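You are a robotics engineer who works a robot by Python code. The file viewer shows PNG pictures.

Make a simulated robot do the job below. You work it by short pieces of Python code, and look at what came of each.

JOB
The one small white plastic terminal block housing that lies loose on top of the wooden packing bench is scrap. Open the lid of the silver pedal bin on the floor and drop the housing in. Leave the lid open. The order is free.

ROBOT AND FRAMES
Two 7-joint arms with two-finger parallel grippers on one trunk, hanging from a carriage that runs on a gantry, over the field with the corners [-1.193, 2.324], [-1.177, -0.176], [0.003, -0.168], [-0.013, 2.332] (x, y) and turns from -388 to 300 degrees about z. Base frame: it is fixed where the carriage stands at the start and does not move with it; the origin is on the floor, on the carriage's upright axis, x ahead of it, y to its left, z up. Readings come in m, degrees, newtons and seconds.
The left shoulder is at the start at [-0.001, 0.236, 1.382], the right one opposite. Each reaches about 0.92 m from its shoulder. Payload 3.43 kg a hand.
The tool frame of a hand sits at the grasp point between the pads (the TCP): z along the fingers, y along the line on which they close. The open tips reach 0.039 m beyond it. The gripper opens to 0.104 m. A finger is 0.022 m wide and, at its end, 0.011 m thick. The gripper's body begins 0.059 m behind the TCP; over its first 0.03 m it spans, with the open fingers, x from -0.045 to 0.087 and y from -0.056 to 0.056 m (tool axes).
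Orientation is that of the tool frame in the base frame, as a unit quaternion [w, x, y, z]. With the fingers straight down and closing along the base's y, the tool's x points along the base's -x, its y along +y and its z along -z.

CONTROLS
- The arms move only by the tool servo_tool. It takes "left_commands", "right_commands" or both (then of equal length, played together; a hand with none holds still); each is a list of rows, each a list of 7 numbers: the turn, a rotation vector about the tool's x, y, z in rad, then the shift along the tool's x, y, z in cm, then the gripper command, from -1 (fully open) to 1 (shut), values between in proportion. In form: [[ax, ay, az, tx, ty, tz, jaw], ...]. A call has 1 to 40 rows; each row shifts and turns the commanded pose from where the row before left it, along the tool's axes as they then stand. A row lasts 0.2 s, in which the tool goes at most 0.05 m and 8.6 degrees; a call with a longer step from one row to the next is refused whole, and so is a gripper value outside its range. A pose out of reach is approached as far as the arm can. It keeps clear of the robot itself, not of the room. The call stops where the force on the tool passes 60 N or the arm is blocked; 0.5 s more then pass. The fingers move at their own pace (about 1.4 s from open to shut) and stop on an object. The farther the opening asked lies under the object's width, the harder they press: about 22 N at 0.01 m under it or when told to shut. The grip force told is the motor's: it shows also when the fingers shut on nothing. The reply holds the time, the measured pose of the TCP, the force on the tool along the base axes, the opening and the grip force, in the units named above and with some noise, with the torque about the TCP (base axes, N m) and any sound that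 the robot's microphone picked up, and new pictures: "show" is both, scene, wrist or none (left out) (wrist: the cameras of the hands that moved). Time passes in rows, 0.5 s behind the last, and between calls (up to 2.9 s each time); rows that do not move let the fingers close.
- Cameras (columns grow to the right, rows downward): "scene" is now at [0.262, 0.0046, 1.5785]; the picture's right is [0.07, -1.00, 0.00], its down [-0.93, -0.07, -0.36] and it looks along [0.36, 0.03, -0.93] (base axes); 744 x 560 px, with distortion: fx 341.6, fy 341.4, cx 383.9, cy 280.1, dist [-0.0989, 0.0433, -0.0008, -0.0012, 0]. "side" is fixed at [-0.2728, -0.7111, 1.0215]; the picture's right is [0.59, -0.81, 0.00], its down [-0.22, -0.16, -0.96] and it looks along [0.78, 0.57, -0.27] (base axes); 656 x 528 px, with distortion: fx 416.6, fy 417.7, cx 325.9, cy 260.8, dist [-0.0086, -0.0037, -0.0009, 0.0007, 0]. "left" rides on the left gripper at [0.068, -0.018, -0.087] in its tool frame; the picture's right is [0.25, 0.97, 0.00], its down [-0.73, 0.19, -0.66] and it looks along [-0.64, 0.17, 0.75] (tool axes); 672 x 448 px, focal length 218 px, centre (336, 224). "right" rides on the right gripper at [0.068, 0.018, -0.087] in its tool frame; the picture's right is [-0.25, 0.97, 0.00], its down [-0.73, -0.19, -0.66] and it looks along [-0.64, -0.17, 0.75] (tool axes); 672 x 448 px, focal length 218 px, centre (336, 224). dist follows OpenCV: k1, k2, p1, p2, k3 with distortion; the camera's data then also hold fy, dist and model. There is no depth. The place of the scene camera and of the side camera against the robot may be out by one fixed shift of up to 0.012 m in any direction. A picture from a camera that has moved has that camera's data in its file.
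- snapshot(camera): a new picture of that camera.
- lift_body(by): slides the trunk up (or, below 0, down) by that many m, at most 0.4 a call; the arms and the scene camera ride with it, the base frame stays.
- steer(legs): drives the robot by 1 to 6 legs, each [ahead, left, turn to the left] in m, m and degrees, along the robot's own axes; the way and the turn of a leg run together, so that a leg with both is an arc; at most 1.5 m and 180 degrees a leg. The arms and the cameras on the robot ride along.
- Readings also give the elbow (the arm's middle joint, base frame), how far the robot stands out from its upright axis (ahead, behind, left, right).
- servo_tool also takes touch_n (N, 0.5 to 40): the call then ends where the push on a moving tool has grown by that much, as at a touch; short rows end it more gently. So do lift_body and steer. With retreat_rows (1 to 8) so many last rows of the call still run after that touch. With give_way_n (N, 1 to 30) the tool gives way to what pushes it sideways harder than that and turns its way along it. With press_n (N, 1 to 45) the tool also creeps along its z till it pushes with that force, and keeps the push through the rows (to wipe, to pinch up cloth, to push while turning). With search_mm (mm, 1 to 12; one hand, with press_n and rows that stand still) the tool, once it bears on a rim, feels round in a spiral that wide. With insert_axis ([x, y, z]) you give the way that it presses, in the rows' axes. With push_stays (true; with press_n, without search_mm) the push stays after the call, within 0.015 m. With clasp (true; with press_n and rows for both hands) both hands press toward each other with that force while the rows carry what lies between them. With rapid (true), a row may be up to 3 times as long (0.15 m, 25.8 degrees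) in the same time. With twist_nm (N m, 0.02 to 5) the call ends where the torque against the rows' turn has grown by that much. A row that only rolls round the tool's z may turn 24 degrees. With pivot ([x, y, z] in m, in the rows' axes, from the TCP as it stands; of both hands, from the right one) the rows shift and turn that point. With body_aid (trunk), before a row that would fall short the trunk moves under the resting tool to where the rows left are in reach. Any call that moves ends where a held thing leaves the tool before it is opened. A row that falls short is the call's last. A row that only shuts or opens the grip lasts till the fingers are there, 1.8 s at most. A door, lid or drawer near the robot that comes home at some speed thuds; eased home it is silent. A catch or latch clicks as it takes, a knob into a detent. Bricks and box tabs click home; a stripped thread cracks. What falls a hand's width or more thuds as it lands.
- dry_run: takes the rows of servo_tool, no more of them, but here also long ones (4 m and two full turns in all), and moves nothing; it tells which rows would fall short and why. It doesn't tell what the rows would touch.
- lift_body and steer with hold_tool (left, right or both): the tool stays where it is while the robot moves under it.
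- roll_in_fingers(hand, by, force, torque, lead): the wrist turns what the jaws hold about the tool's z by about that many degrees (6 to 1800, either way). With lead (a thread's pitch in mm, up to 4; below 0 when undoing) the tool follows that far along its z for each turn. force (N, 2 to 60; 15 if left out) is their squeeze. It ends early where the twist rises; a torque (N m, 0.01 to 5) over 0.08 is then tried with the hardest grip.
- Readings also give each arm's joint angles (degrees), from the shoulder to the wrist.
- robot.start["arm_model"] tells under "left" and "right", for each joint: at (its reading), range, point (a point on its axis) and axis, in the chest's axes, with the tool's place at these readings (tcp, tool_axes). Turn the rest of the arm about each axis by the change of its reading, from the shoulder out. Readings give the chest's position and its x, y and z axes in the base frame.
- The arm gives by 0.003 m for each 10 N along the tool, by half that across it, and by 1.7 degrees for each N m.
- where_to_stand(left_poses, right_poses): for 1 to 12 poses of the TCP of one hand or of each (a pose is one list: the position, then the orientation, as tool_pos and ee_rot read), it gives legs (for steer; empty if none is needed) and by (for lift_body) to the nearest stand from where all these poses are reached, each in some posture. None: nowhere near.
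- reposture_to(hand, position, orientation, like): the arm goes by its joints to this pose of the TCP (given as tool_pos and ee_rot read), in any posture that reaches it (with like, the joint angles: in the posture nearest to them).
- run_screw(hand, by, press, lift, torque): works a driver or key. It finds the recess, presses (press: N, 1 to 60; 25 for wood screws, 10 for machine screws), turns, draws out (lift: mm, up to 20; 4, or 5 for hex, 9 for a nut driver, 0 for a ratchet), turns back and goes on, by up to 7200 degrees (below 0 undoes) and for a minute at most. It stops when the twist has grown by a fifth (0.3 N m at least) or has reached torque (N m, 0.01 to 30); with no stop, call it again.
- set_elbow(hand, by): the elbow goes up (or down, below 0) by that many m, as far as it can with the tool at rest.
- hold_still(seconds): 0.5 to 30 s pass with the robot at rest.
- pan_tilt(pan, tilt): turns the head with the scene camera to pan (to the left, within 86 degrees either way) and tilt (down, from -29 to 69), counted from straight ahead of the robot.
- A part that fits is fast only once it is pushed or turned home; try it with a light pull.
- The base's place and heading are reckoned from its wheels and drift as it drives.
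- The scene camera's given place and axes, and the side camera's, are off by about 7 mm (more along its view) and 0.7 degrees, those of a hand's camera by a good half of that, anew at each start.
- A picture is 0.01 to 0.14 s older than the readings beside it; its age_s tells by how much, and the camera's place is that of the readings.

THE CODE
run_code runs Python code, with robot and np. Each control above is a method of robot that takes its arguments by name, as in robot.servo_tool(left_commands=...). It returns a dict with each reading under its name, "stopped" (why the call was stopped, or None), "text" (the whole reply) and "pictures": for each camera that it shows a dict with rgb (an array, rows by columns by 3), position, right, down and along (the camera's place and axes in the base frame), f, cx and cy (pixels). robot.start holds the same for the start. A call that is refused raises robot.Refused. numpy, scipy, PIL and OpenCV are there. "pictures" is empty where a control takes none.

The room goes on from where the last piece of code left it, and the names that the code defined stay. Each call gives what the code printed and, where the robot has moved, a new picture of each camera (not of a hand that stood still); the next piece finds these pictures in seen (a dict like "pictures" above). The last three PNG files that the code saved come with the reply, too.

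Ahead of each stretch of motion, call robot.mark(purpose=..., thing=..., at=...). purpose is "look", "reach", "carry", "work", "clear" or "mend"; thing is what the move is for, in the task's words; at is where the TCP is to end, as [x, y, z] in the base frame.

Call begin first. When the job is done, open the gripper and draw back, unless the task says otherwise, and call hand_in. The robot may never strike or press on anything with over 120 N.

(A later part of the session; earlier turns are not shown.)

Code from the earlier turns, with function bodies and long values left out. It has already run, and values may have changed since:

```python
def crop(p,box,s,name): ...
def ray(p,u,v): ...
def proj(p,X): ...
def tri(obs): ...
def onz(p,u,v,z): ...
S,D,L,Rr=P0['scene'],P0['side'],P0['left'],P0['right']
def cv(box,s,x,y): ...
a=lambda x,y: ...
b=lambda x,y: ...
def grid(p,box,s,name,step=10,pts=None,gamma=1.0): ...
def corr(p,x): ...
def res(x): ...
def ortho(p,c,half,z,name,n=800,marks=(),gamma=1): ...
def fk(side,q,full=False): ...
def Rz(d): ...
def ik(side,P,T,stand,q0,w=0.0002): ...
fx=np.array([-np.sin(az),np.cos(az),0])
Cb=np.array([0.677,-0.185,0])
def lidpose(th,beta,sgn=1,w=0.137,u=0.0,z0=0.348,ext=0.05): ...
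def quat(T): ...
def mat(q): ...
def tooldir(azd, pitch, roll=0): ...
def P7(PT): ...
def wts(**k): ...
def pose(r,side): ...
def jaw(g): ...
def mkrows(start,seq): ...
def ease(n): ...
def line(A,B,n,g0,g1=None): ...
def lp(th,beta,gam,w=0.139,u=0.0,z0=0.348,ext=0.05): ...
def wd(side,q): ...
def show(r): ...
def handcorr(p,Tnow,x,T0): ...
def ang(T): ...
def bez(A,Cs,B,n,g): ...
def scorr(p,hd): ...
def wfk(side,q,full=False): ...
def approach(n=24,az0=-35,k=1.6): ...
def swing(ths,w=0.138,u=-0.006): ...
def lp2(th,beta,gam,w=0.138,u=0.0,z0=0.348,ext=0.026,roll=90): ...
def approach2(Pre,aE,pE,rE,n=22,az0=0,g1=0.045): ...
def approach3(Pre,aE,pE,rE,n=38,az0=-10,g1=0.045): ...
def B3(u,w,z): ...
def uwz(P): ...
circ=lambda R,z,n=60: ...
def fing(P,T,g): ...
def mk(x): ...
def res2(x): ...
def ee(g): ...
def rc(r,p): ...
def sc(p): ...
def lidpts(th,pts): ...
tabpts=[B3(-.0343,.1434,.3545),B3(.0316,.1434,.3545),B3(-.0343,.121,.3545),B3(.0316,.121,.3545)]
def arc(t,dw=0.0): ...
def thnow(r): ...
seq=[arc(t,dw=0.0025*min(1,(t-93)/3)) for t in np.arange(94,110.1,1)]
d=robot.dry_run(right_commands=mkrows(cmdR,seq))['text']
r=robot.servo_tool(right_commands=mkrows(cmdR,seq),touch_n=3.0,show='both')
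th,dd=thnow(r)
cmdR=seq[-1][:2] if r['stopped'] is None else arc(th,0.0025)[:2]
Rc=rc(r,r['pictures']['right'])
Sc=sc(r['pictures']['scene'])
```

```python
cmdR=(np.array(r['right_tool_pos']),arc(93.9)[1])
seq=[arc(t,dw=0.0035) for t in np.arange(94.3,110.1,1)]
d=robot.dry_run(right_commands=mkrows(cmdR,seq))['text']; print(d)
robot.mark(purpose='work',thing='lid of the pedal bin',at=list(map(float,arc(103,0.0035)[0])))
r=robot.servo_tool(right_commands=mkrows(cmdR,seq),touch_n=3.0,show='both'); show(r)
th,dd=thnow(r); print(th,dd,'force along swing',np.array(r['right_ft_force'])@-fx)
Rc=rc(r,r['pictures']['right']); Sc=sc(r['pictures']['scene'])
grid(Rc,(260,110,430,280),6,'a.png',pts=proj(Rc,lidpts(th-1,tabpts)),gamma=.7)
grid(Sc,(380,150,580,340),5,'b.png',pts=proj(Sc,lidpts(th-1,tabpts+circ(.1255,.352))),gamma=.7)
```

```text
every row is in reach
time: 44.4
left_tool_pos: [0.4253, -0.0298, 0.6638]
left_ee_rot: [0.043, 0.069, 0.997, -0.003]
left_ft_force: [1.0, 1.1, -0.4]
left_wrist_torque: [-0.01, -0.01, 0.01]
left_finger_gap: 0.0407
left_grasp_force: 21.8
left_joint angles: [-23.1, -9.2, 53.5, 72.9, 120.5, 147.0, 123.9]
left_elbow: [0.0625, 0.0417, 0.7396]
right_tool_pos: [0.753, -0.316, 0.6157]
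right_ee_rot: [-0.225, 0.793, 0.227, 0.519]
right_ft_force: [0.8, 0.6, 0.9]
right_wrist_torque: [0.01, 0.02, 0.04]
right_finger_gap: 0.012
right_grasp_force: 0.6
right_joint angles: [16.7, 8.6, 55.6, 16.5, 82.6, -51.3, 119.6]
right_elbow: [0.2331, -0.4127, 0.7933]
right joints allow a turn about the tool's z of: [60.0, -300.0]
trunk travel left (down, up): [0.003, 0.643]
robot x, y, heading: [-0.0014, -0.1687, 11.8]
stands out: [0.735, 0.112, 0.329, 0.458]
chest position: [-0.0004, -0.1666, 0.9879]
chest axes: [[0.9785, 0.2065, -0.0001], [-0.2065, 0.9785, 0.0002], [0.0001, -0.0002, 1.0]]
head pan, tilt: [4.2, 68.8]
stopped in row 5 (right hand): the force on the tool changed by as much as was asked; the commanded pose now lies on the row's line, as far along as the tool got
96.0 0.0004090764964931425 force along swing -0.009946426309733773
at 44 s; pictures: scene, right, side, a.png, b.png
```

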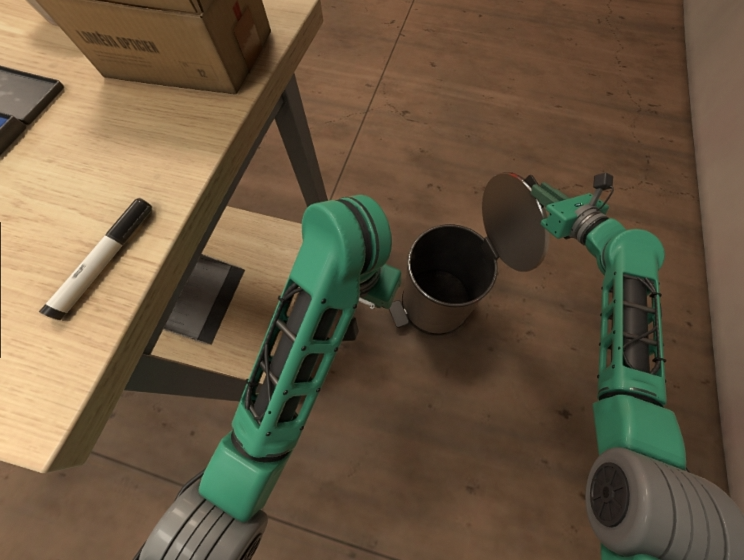

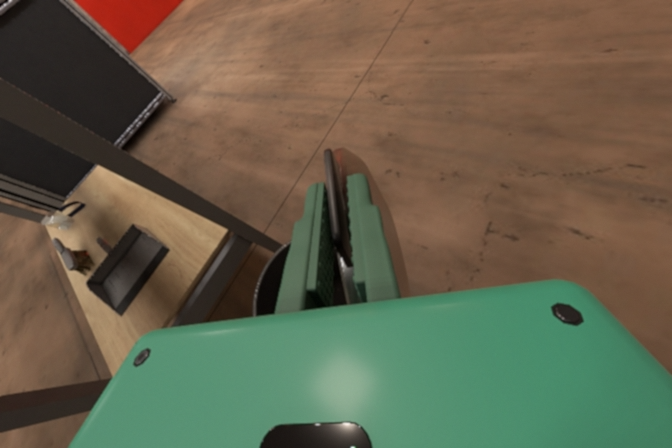

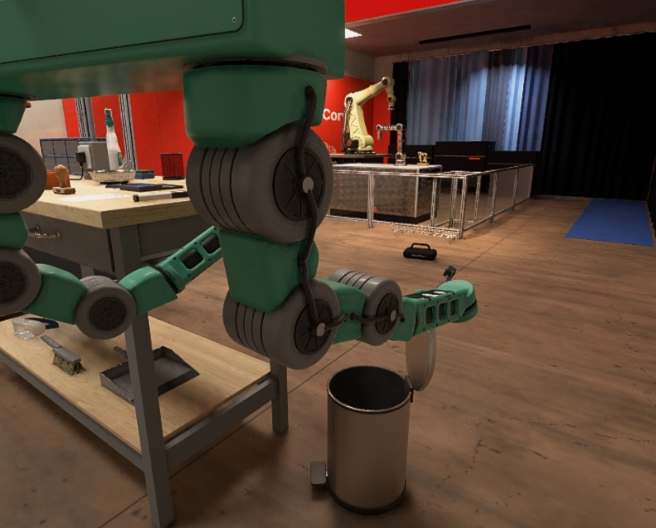

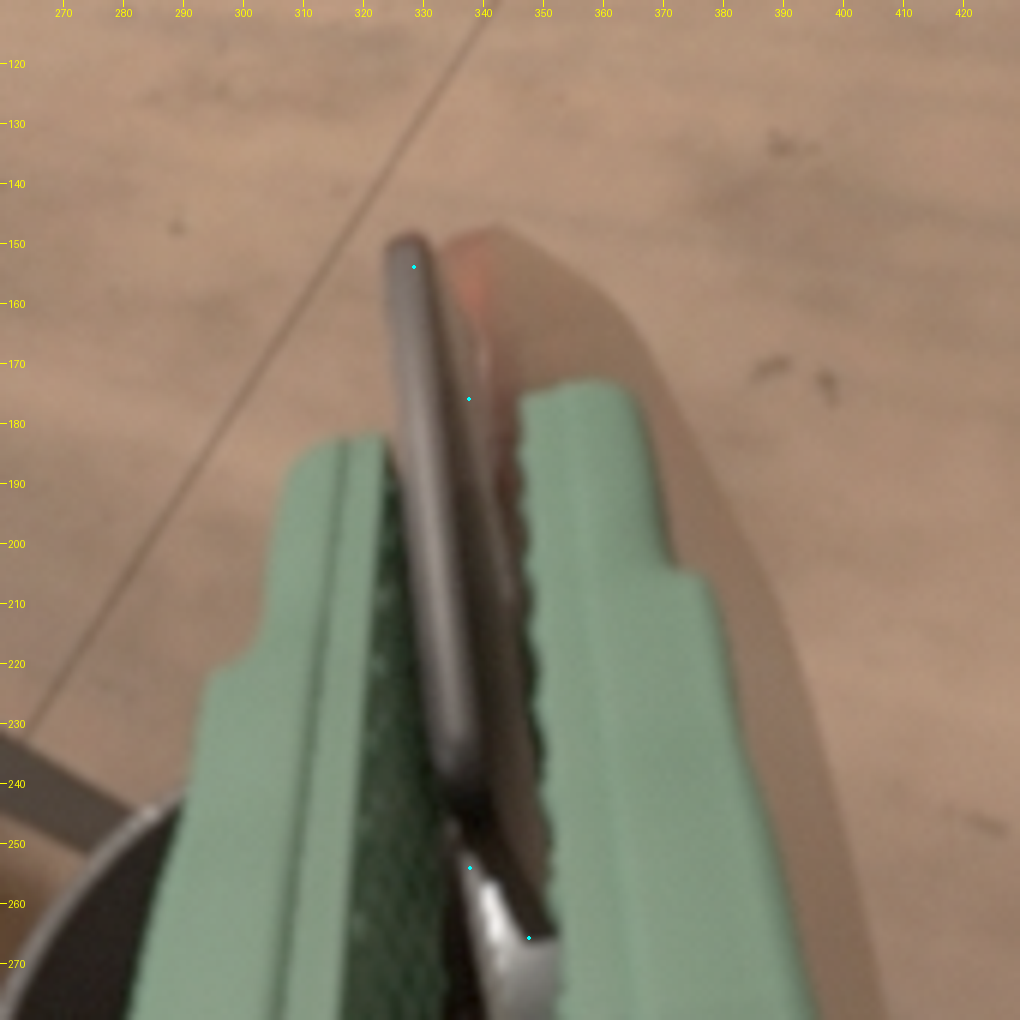

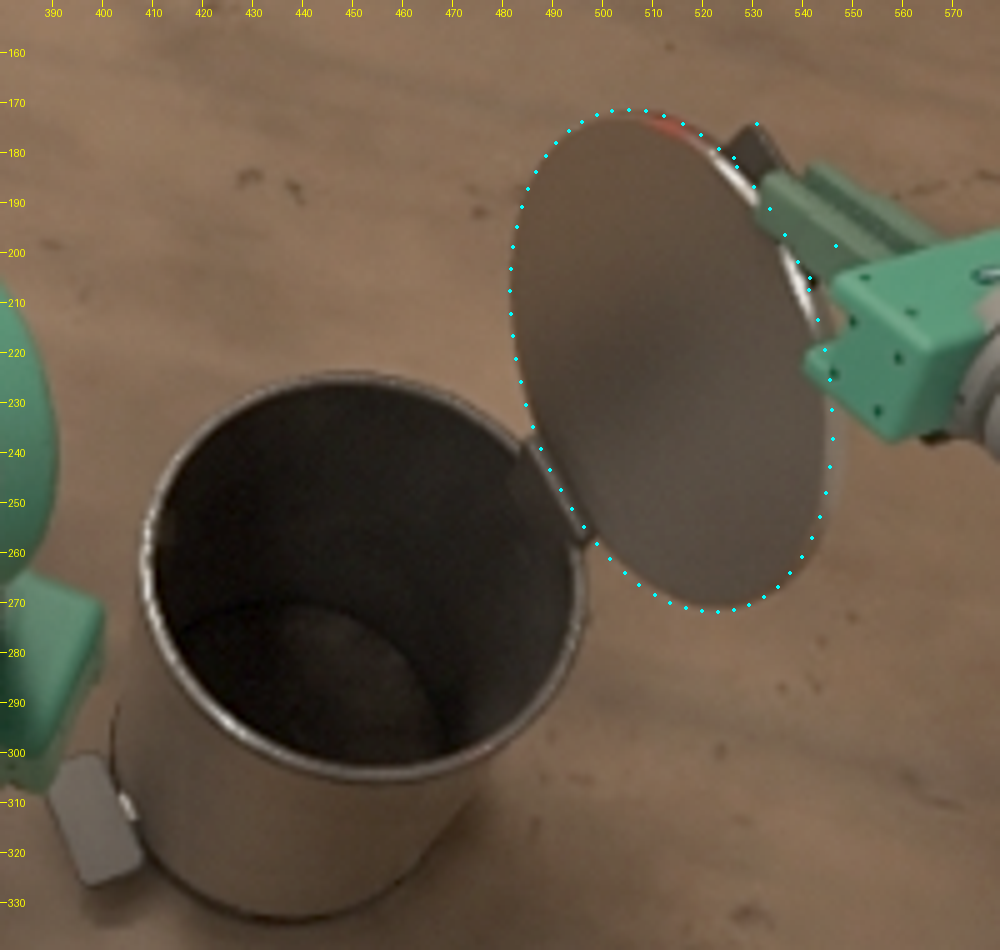

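```python
cmdR=(np.array(r['right_tool_pos']),mat(r['right_ee_rot']))
robot.mark(purpose='clear',thing='lid of the pedal bin',at=list(map(float,cmdR[0]+0.004*cmdR[1][:,0]-0.008*cmdR[1][:,2])))
r=robot.servo_tool(right_commands=[[0,0,0,0.1,0,-0.2,jaw(0.05)]]*4,show='both')
cmdR=(cmdR[0]+0.004*cmdR[1][:,0]-0.008*cmdR[1][:,2],cmdR[1])
for k in('right_tool_pos','right_ft_force','right_finger_gap','stopped'): print(k,r[k])
print([l for l in r['text'].split('\n') if 'sound' in l or 'thud' in l])
Rc=rc(r,r['pictures']['right']); Sc=sc(r['pictures']['scene'])
grid(Rc,(260,110,430,280),6,'a.png',pts=proj(Rc,lidpts(95,tabpts)),gamma=.7)
grid(Sc,(380,150,580,340),5,'b.png',pts=proj(Sc,lidpts(95,tabpts+circ(.1255,.352))),gamma=.7)
```

```text
right_tool_pos [0.7485, -0.3213, 0.6222]
right_ft_force [0.1, -0.4, -0.6]
right_finger_gap 0.0499
stopped None
[]
at 46 s; pictures: scene, right, side, a.png, b.png
```

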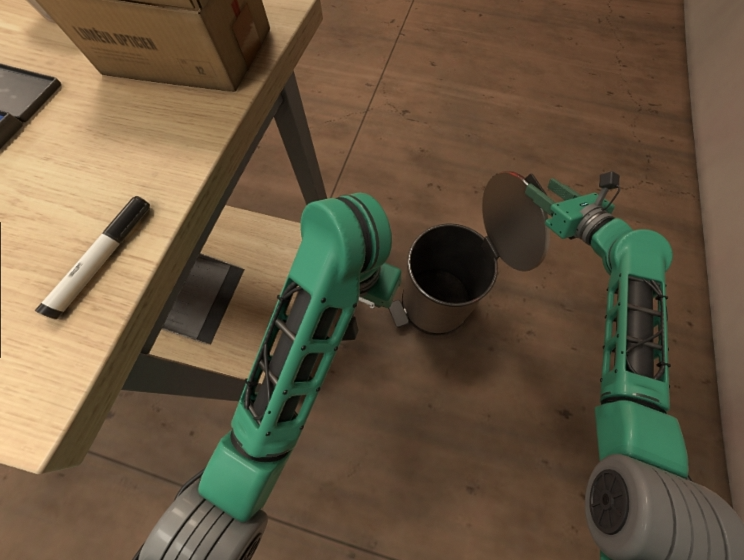

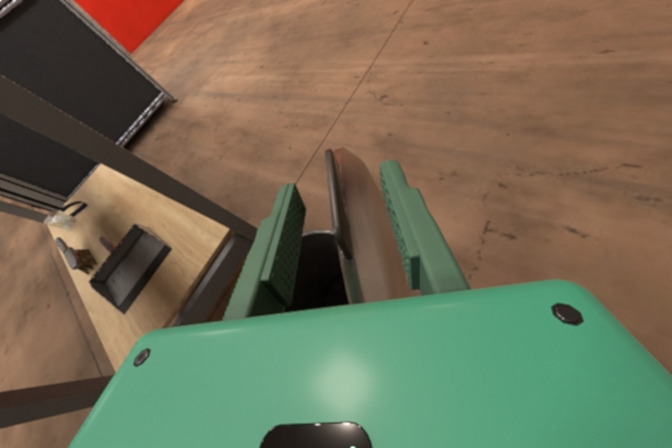

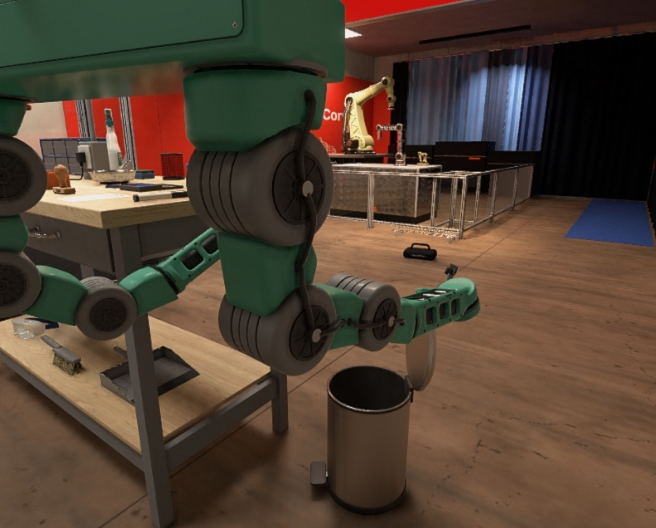

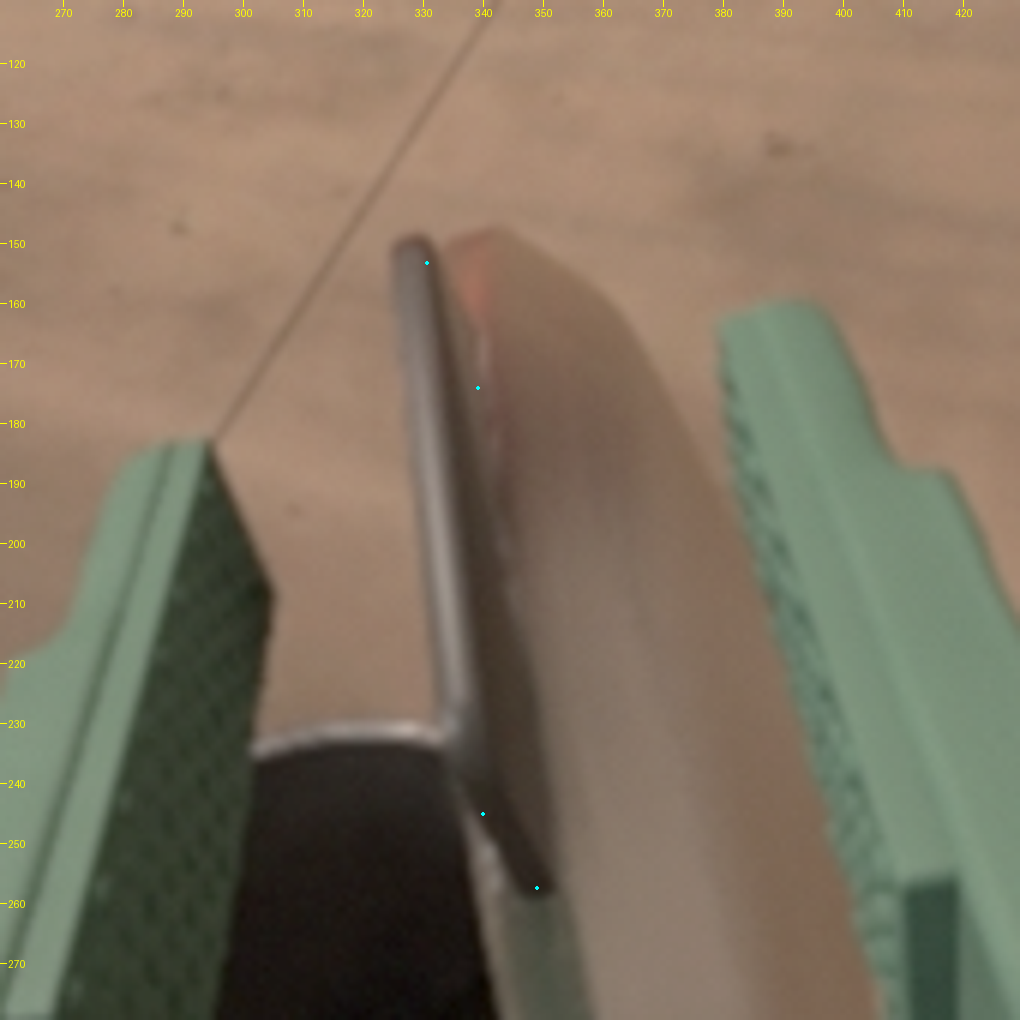

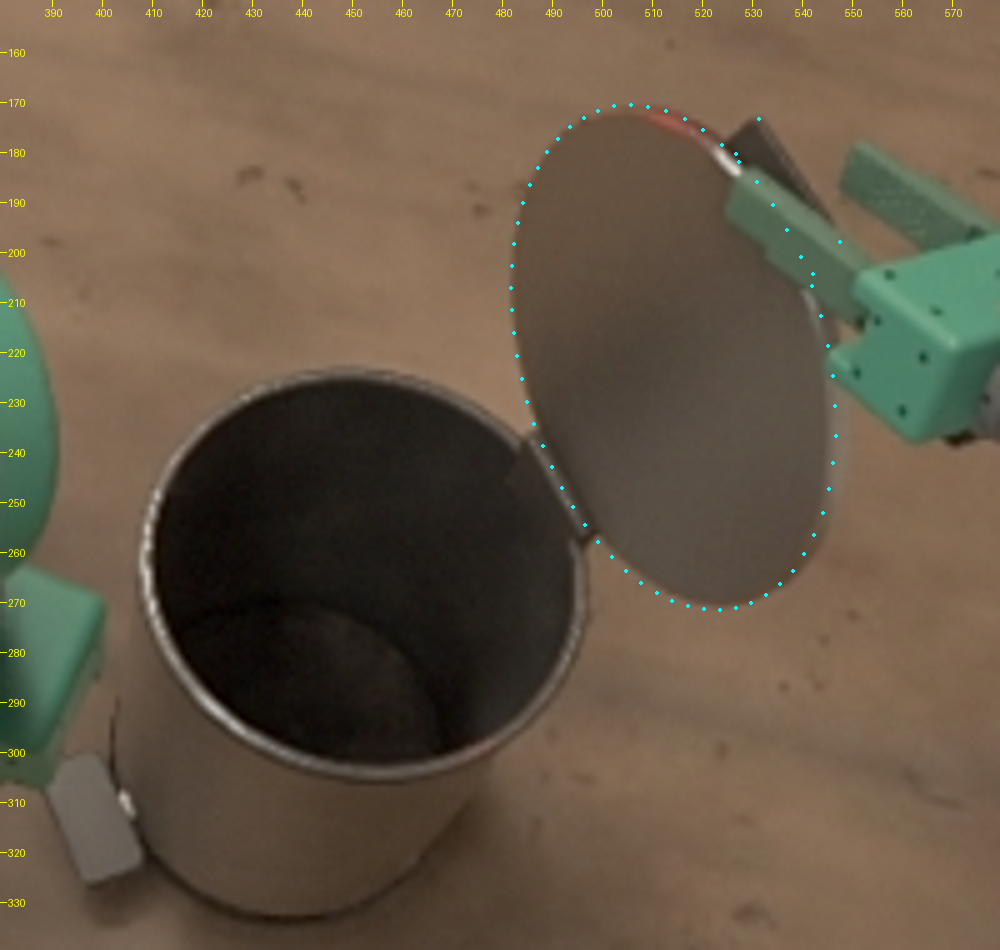

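```python
r5=r; stand=(-0.001,-0.1665,11.9,0.988)
cmdL=(np.array(r5['left_tool_pos']),mat(r5['left_ee_rot'])); qL=np.array(r5['left_joint angles'])
print(ang(cmdL[1]),cmdL[0])
N=18
cands={}
for tip in ((0.665,-0.178,0.42),(0.66,-0.176,0.44)):
  for azd,pitch,roll in ((-10,42,35),(-10,48,40),(-15,45,35),(-5,45,45),(-15,50,30),(-20,48,20)):
    T=tooldir(azd,pitch,roll); B=(np.array(tip)-0.026*T[:,2],T)
    seq=bez(cmdL,[cmdL[0]+[0.13,-0.10,-0.05]],B,N,0.024)
    q=qL.copy(); em=0; cl=9
    for P,T_,g in seq:
        q,e,ea=ik('left',P,T_,stand,q); em=max(em,e)
    d=robot.dry_run(left_commands=mkrows(cmdL,seq))['text']
    cands[(tip,azd,pitch,roll)]=seq
    print(tip,azd,pitch,roll,np.round(q),round(em,4),round(wd('left',q),3),d[:130])
BR=(cmdR[0]-0.11*cmdR[1][:,2]+np.array([-0.02,-0.02,0.04]),cmdR[1])
sR=line(cmdR,BR,8,0.05,0.104); print(BR[0],robot.dry_run(right_commands=mkrows(cmdR,sR))['text'])
```

```text
[-9. 85. -1.] [ 0.4254 -0.0301  0.6639]
(0.665, -0.178, 0.42) -10 42 35 [-33.  51. -13.  26. 149.  21. 172.] 0.0024 0.705 every row is in reach
(0.665, -0.178, 0.42) -10 48 40 [-33.  57. -13.  19. 154.  25. 160.] 0.0052 0.706 left hand would fall short: row 18 (row 18: the arm is stretched; short by 0.006 m and 0.0 degrees; no clear posture reaches the l
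(0.665, -0.178, 0.42) -15 45 35 [-32.  55. -13.  19. 163.  19. 155.] 0.0012 0.706 every row is in reach
(0.665, -0.178, 0.42) -5 45 45 [-34.  55. -13.  21. 141.  25. 172.] 0.0056 0.706 left hand would fall short: row 18 (row 18: joint 7 at its end (1 is at the shoulder); short by 0.006 m and 0.0 degrees; no clear 
(0.665, -0.178, 0.42) -15 50 30 [-32.  57. -13.  18. 164.  26. 156.] 0.0059 0.706 left hand would fall short: row 18 (row 18: joint 5 at its end (1 is at the shoulder); short by 0.008 m and 1.0 degrees; no clear 
(0.665, -0.178, 0.42) -20 48 20 [-32.  60. -13.  12. 164.  19. 166.] 0.0049 0.705 left hand would fall short: row 15, 17 (row 15: joint 3, 5 at its end (1 is at the shoulder); short by 0.022 m and 2.0 degrees; no
(0.66, -0.176, 0.44) -10 42 35 [-33.  37.   1.  33. 152.  29. 164.] 0.0 0.692 every row is in reach
(0.66, -0.176, 0.44) -10 48 40 [-33.  42.   0.  29. 156.  36. 152.] 0.0 0.697 every row is in reach
(0.66, -0.176, 0.44) -15 45 35 [-32.  41.  -5.  37. 164.  33. 147.] 0.0001 0.692 every row is in reach
(0.66, -0.176, 0.44) -5 45 45 [-35.  42.  -0.  29. 145.  34. 162.] 0.0 0.697 every row is in reach
(0.66, -0.176, 0.44) -15 50 30 [-32.  47. -10.  35. 164.  38. 149.] 0.0002 0.697 every row is in reach
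(0.66, -0.176, 0.44) -20 48 20 [-32.  46. -13.  40. 164.  37. 156.] 0.0025 0.694 left hand would fall short: row 14, 16, 18 (row 14: joint 5 at its end (1 is at the shoulder); short by 0.005 m and 1.0 degrees; a
[ 0.6494 -0.4054  0.7019] every row is in reach
at 46 s; pictures: scene, side
```

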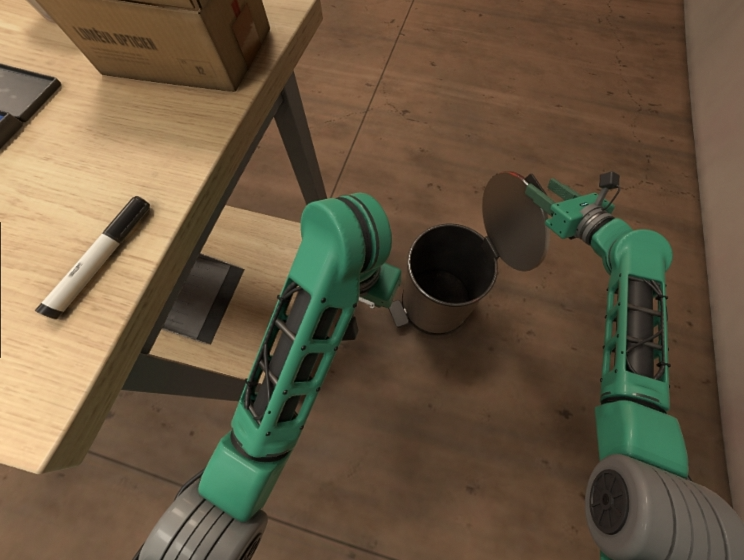

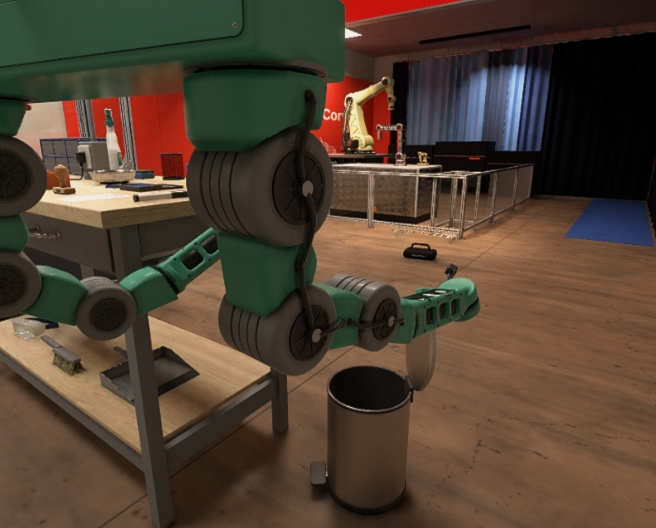

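```python
T=tooldir(-10,45,38); BL=(np.array([0.657,-0.176,0.432])-0.026*T[:,2],T)
sL=bez(cmdL,[cmdL[0]+[0.12,-0.11,-0.06]],BL,N,0.024)
q=qL.copy(); cl=[]
for P,T_,g in sL:
    q,e,ea=ik('left',P,T_,stand,q); pts=wfk('left',q,True)[2]
    cl.append(min(np.hypot(max(0,0.133-p[0]),max(0,0.133-p[1])) for p in pts[1:6]))
print('joint centres to bench, plan view',np.round(cl,3))
sR=line(cmdR,BR,10,0.05,0.104); sR+= [sR[-1]]*(N-len(sR))
rl,rr_=mkrows(cmdL,sL),mkrows(cmdR,sR)
d=robot.dry_run(left_commands=rl,right_commands=rr_)['text']; print(d)
if 'every row' in d and min(cl)>0.105:
    robot.mark(purpose='carry',thing='white terminal block housing',at=list(map(float,BL[0])))
    r=robot.servo_tool(left_commands=rl,right_commands=rr_,show='both'); show(r); cmdL=BL; cmdR=BR
    P,T=pose(r,'left'); tipL=P+0.026*T[:,2]; print(tipL,np.linalg.norm((tipL-Cb)[:2]))
    Sc=sc(r['pictures']['scene'])
    grid(Sc,(370,150,580,350),5,'a.png',pts=proj(Sc,circ(.115,.349)+[tipL,np.r_[tipL[:2],.349]]),gamma=.7)
```

```text
joint centres to bench, plan view [0.114 0.113 0.113 0.115 0.117 0.12  0.123 0.125 0.128 0.129 0.131 0.132
 0.133 0.135 0.139 0.144 0.141 0.137]
every row is in reach
time: 51.0
left_tool_pos: [0.639, -0.1721, 0.4502]
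left_ee_rot: [0.371, 0.376, 0.844, 0.092]
left_ft_force: [-0.4, 0.2, 0.9]
left_wrist_torque: [-0.02, -0.02, 0.02]
left_finger_gap: 0.0407
left_grasp_force: 21.7
left_joint angles: [-33.2, 41.2, -0.8, 28.8, 154.0, 30.0, 159.1]
left_elbow: [0.1738, -0.0253, 0.7715]
right_tool_pos: [0.6473, -0.4063, 0.7019]
right_ee_rot: [-0.222, 0.794, 0.224, 0.52]
right_ft_force: [0.4, 0.7, -0.2]
right_wrist_torque: [0.0, -0.01, -0.01]
right_finger_gap: 0.1036
right_grasp_force: 0.1
right_joint angles: [28.8, -26.3, 85.6, 33.9, 82.6, -70.4, 133.9]
right_elbow: [0.1287, -0.4216, 0.7948]
left joints allow a turn about the tool's z of: [340.0, -10.0]
right joints allow a turn about the tool's z of: [40.0, -320.0]
trunk travel left (down, up): [-0.004, 0.636]
robot x, y, heading: [-0.0014, -0.1687, 11.8]
stands out: [0.667, 0.151, 0.334, 0.526]
chest position: [-0.0002, -0.1662, 0.9911]
chest axes: [[0.9784, 0.2065, -0.0001], [-0.2065, 0.9784, 0.0], [0.0001, 0.0, 1.0]]
head pan, tilt: [4.2, 68.8]
[ 0.6571 -0.1753  0.4318] 0.022144798136821374
at 51 s; pictures: scene, right, left, side, a.png
```

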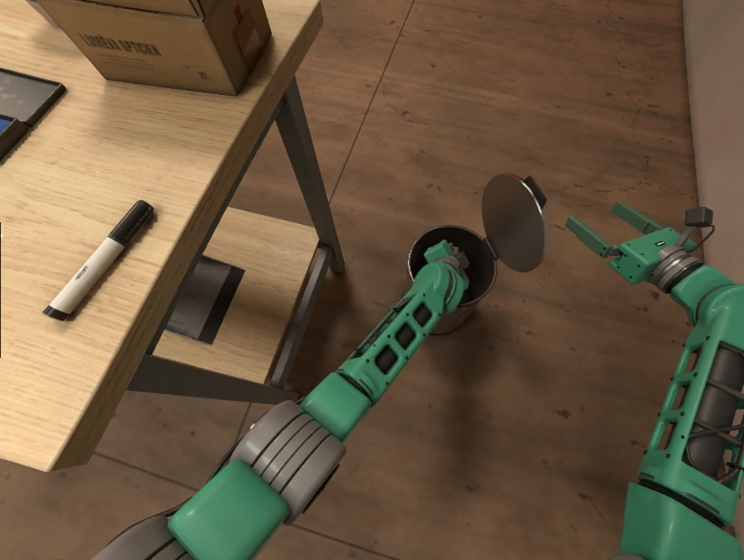

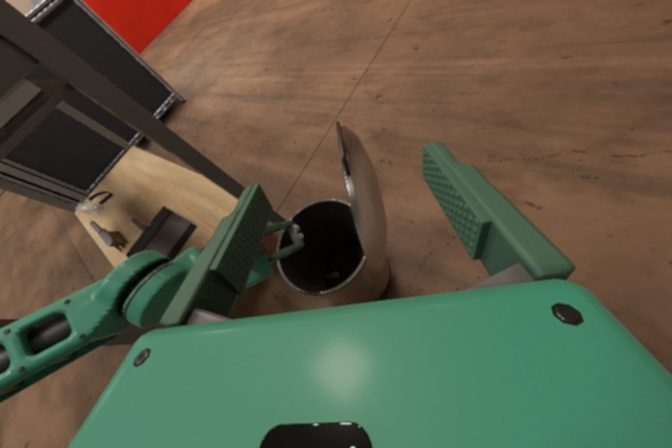

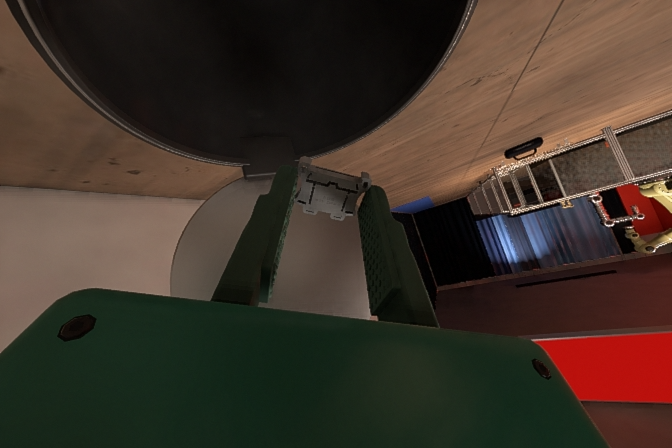

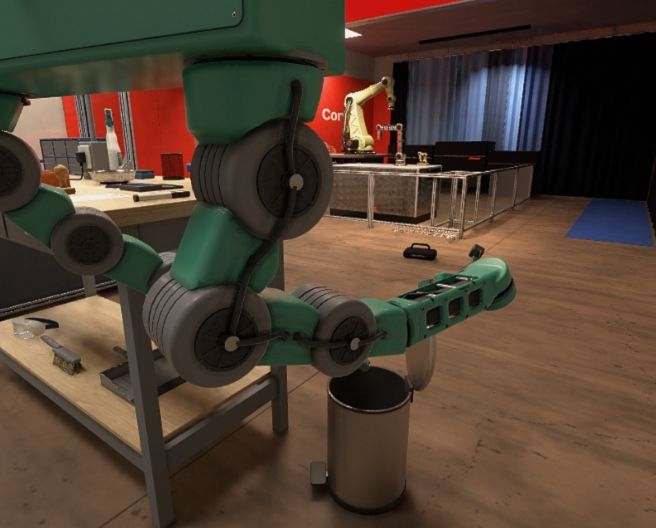

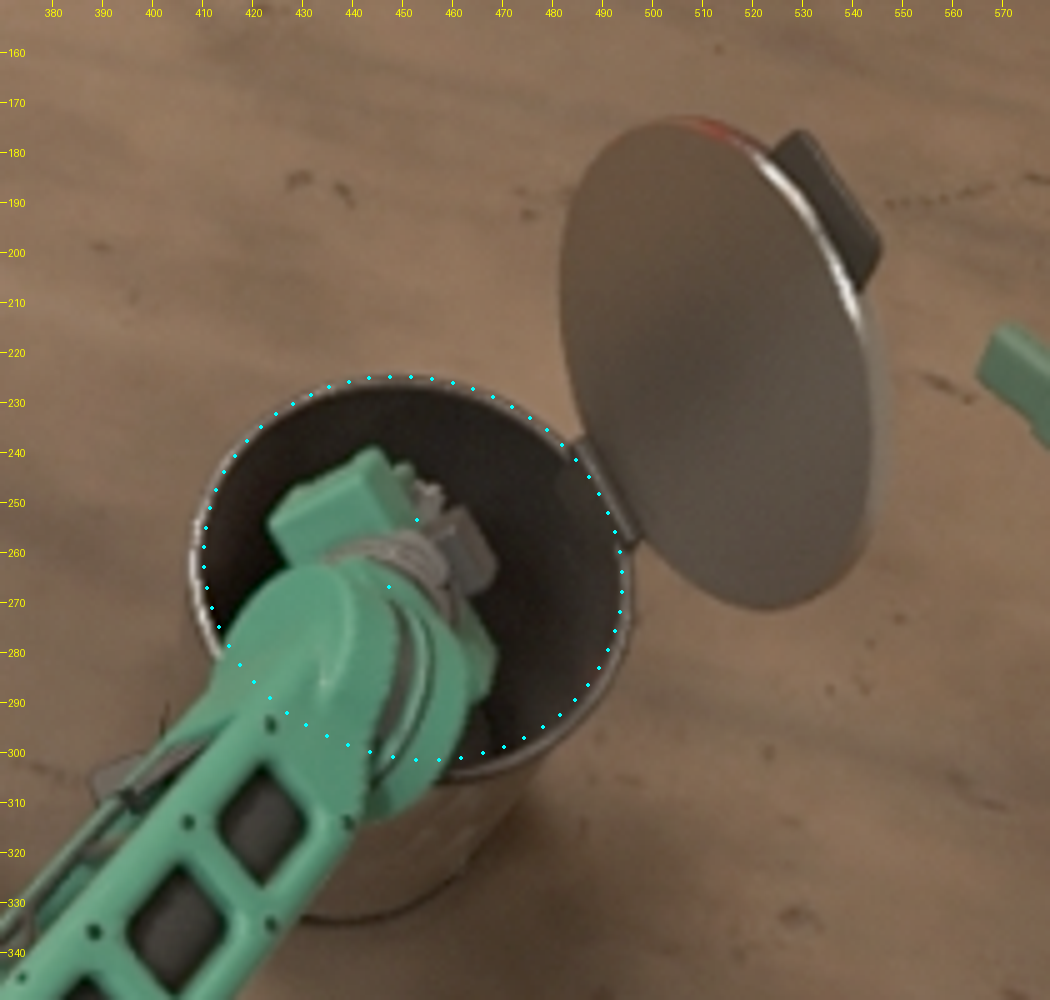

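```python
Vb=dict(seen)
robot.mark(purpose='clear',thing='white terminal block housing',at=list(map(float,BL[0])))
r=robot.servo_tool(left_commands=[[0,0,0,0,0,0,-1]],show='both'); show(r)
Rn=robot.snapshot(camera='right')['pictures']['right']
A=np.hstack([Vb['right']['rgb'][180:310,255:395],Rn['rgb'][180:310,255:395]])
grid(A,(0,0,280,130),5,'a.png',step=1000,gamma=.55)
```

```text
time: 52.4
left_tool_pos: [0.6391, -0.1722, 0.4502]
left_ee_rot: [0.371, 0.376, 0.844, 0.092]
left_ft_force: [-0.4, -0.3, 0.4]
left_mean force: [-0.07, 0.01, 0.23]
left_wrist_torque: [0.0, 0.02, -0.01]
left_finger_gap: 0.1034
left_grasp_force: 0.0
left_joint angles: [-33.2, 41.2, -0.8, 28.8, 154.0, 30.0, 159.1]
left_elbow: [0.1738, -0.0253, 0.7715]
right_tool_pos: [0.6475, -0.4064, 0.7023]
right_ee_rot: [-0.223, 0.794, 0.225, 0.519]
right_ft_force: [0.5, 1.1, 0.2]
right_mean force: [0.09, 0.12, 0.01]
right_wrist_torque: [0.02, -0.03, -0.03]
right_finger_gap: 0.1036
right_grasp_force: 0.1
right_joint angles: [28.8, -26.3, 85.6, 33.9, 82.6, -70.4, 133.9]
right_elbow: [0.1287, -0.4216, 0.7948]
left joints allow a turn about the tool's z of: [340.0, -10.0]
trunk travel left (down, up): [-0.004, 0.636]
robot x, y, heading: [-0.0014, -0.1687, 11.8]
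stands out: [0.697, 0.151, 0.334, 0.526]
chest position: [-0.0001, -0.1662, 0.9911]
chest axes: [[0.9784, 0.2065, 0.0], [-0.2065, 0.9784, 0.0], [0.0, 0.0, 1.0]]
head pan, tilt: [4.2, 68.8]
heard: thud
at 52 s; pictures: scene, left, side, a.png
```

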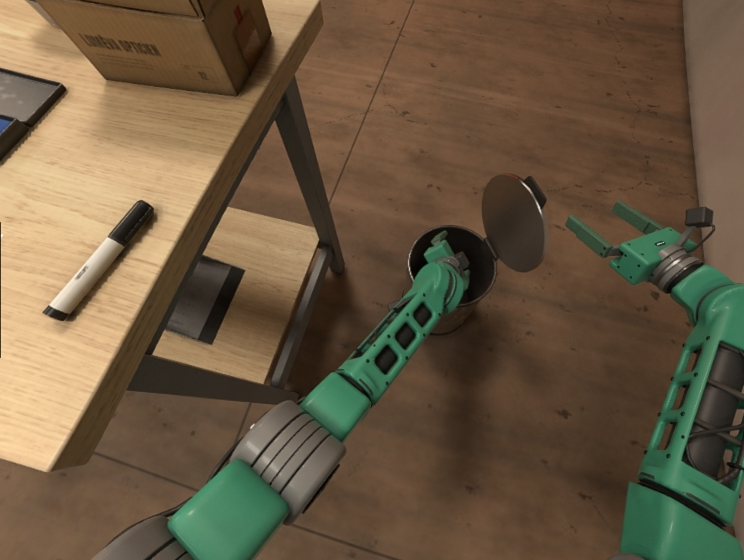

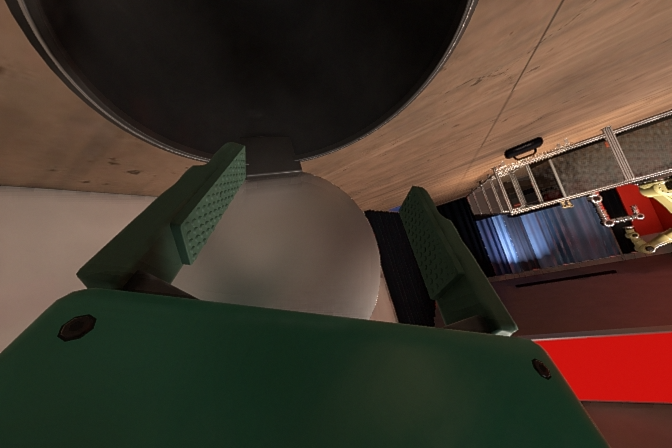

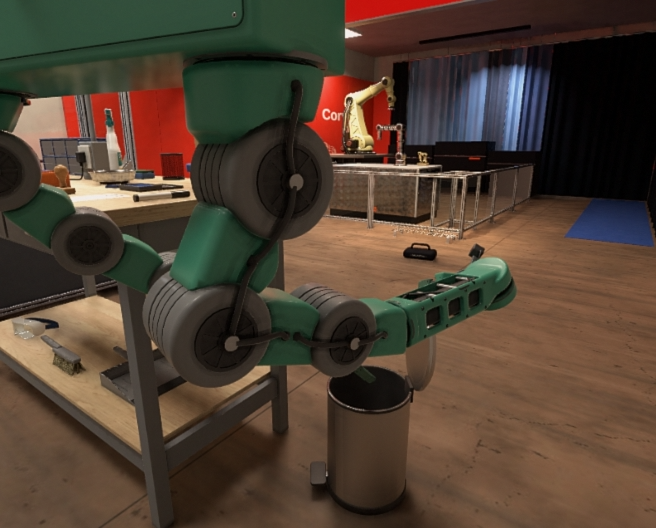

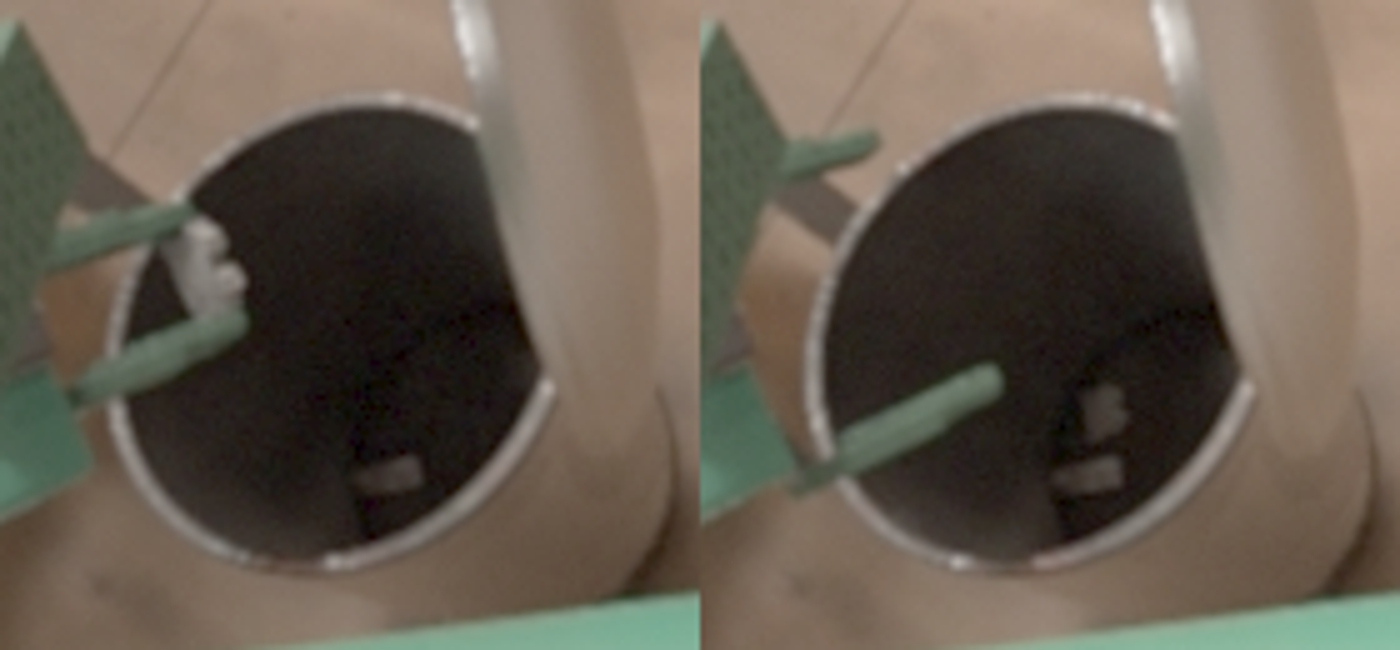

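```python
BL2=(np.array([0.49,-0.095,0.61]),tooldir(-10,66,18))
s=line(cmdL,BL2,10,0.104)
rows=mkrows(cmdL,s); d=robot.dry_run(left_commands=rows)['text']; print(d)
if 'every row' in d:
    robot.mark(purpose='clear',thing='pedal bin',at=list(map(float,BL2[0])))
    r=robot.servo_tool(left_commands=rows,show='both'); show(r); cmdL=BL2
    Sc=sc(r['pictures']['scene'])
    grid(Sc,(370,150,580,350),5,'a.png',pts=proj(Sc,circ(.115,.349)+lidpts(95,circ(.1255,.352))),gamma=.6)
    Rn=robot.snapshot(camera='right')['pictures']['right']
    grid(Rn,(255,110,405,310),5,'b.png',step=1000,gamma=.55)
    Dn=robot.snapshot(camera='side')['pictures']['side']
    grid(np.hstack([D['rgb'][320:528,290:460],Dn['rgb'][320:528,290:460]]),(0,0,340,208),4,'c.png',step=1000,gamma=.7)
```

```text
every row is in reach
time: 55.0
left_tool_pos: [0.4899, -0.095, 0.6099]
left_ee_rot: [0.21, 0.234, 0.949, 0.014]
left_ft_force: [-0.1, 0.6, -0.9]
left_wrist_torque: [-0.04, 0.04, 0.03]
left_finger_gap: 0.1034
left_grasp_force: 0.0
left_joint angles: [-29.5, -3.8, 36.1, 77.6, 144.4, 103.6, 137.0]
left_elbow: [0.0564, 0.032, 0.7147]
right_tool_pos: [0.6478, -0.4068, 0.7021]
right_ee_rot: [-0.222, 0.794, 0.224, 0.519]
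right_ft_force: [1.3, -0.7, 0.2]
right_wrist_torque: [0.03, -0.02, -0.05]
right_finger_gap: 0.1036
right_grasp_force: 0.0
right_joint angles: [28.8, -26.2, 85.6, 33.8, 82.7, -70.4, 133.9]
right_elbow: [0.1287, -0.4216, 0.7948]
left joints allow a turn about the tool's z of: [310.0, -30.0]
trunk travel left (down, up): [-0.004, 0.636]
robot x, y, heading: [-0.0014, -0.1687, 11.8]
stands out: [0.648, 0.15, 0.332, 0.526]
chest position: [-0.0001, -0.1663, 0.9911]
chest axes: [[0.9784, 0.2065, 0.0], [-0.2065, 0.9784, -0.0001], [0.0, 0.0001, 1.0]]
head pan, tilt: [4.2, 68.8]
at 55 s; pictures: scene, left, side, a.png, b.png, c.png
```

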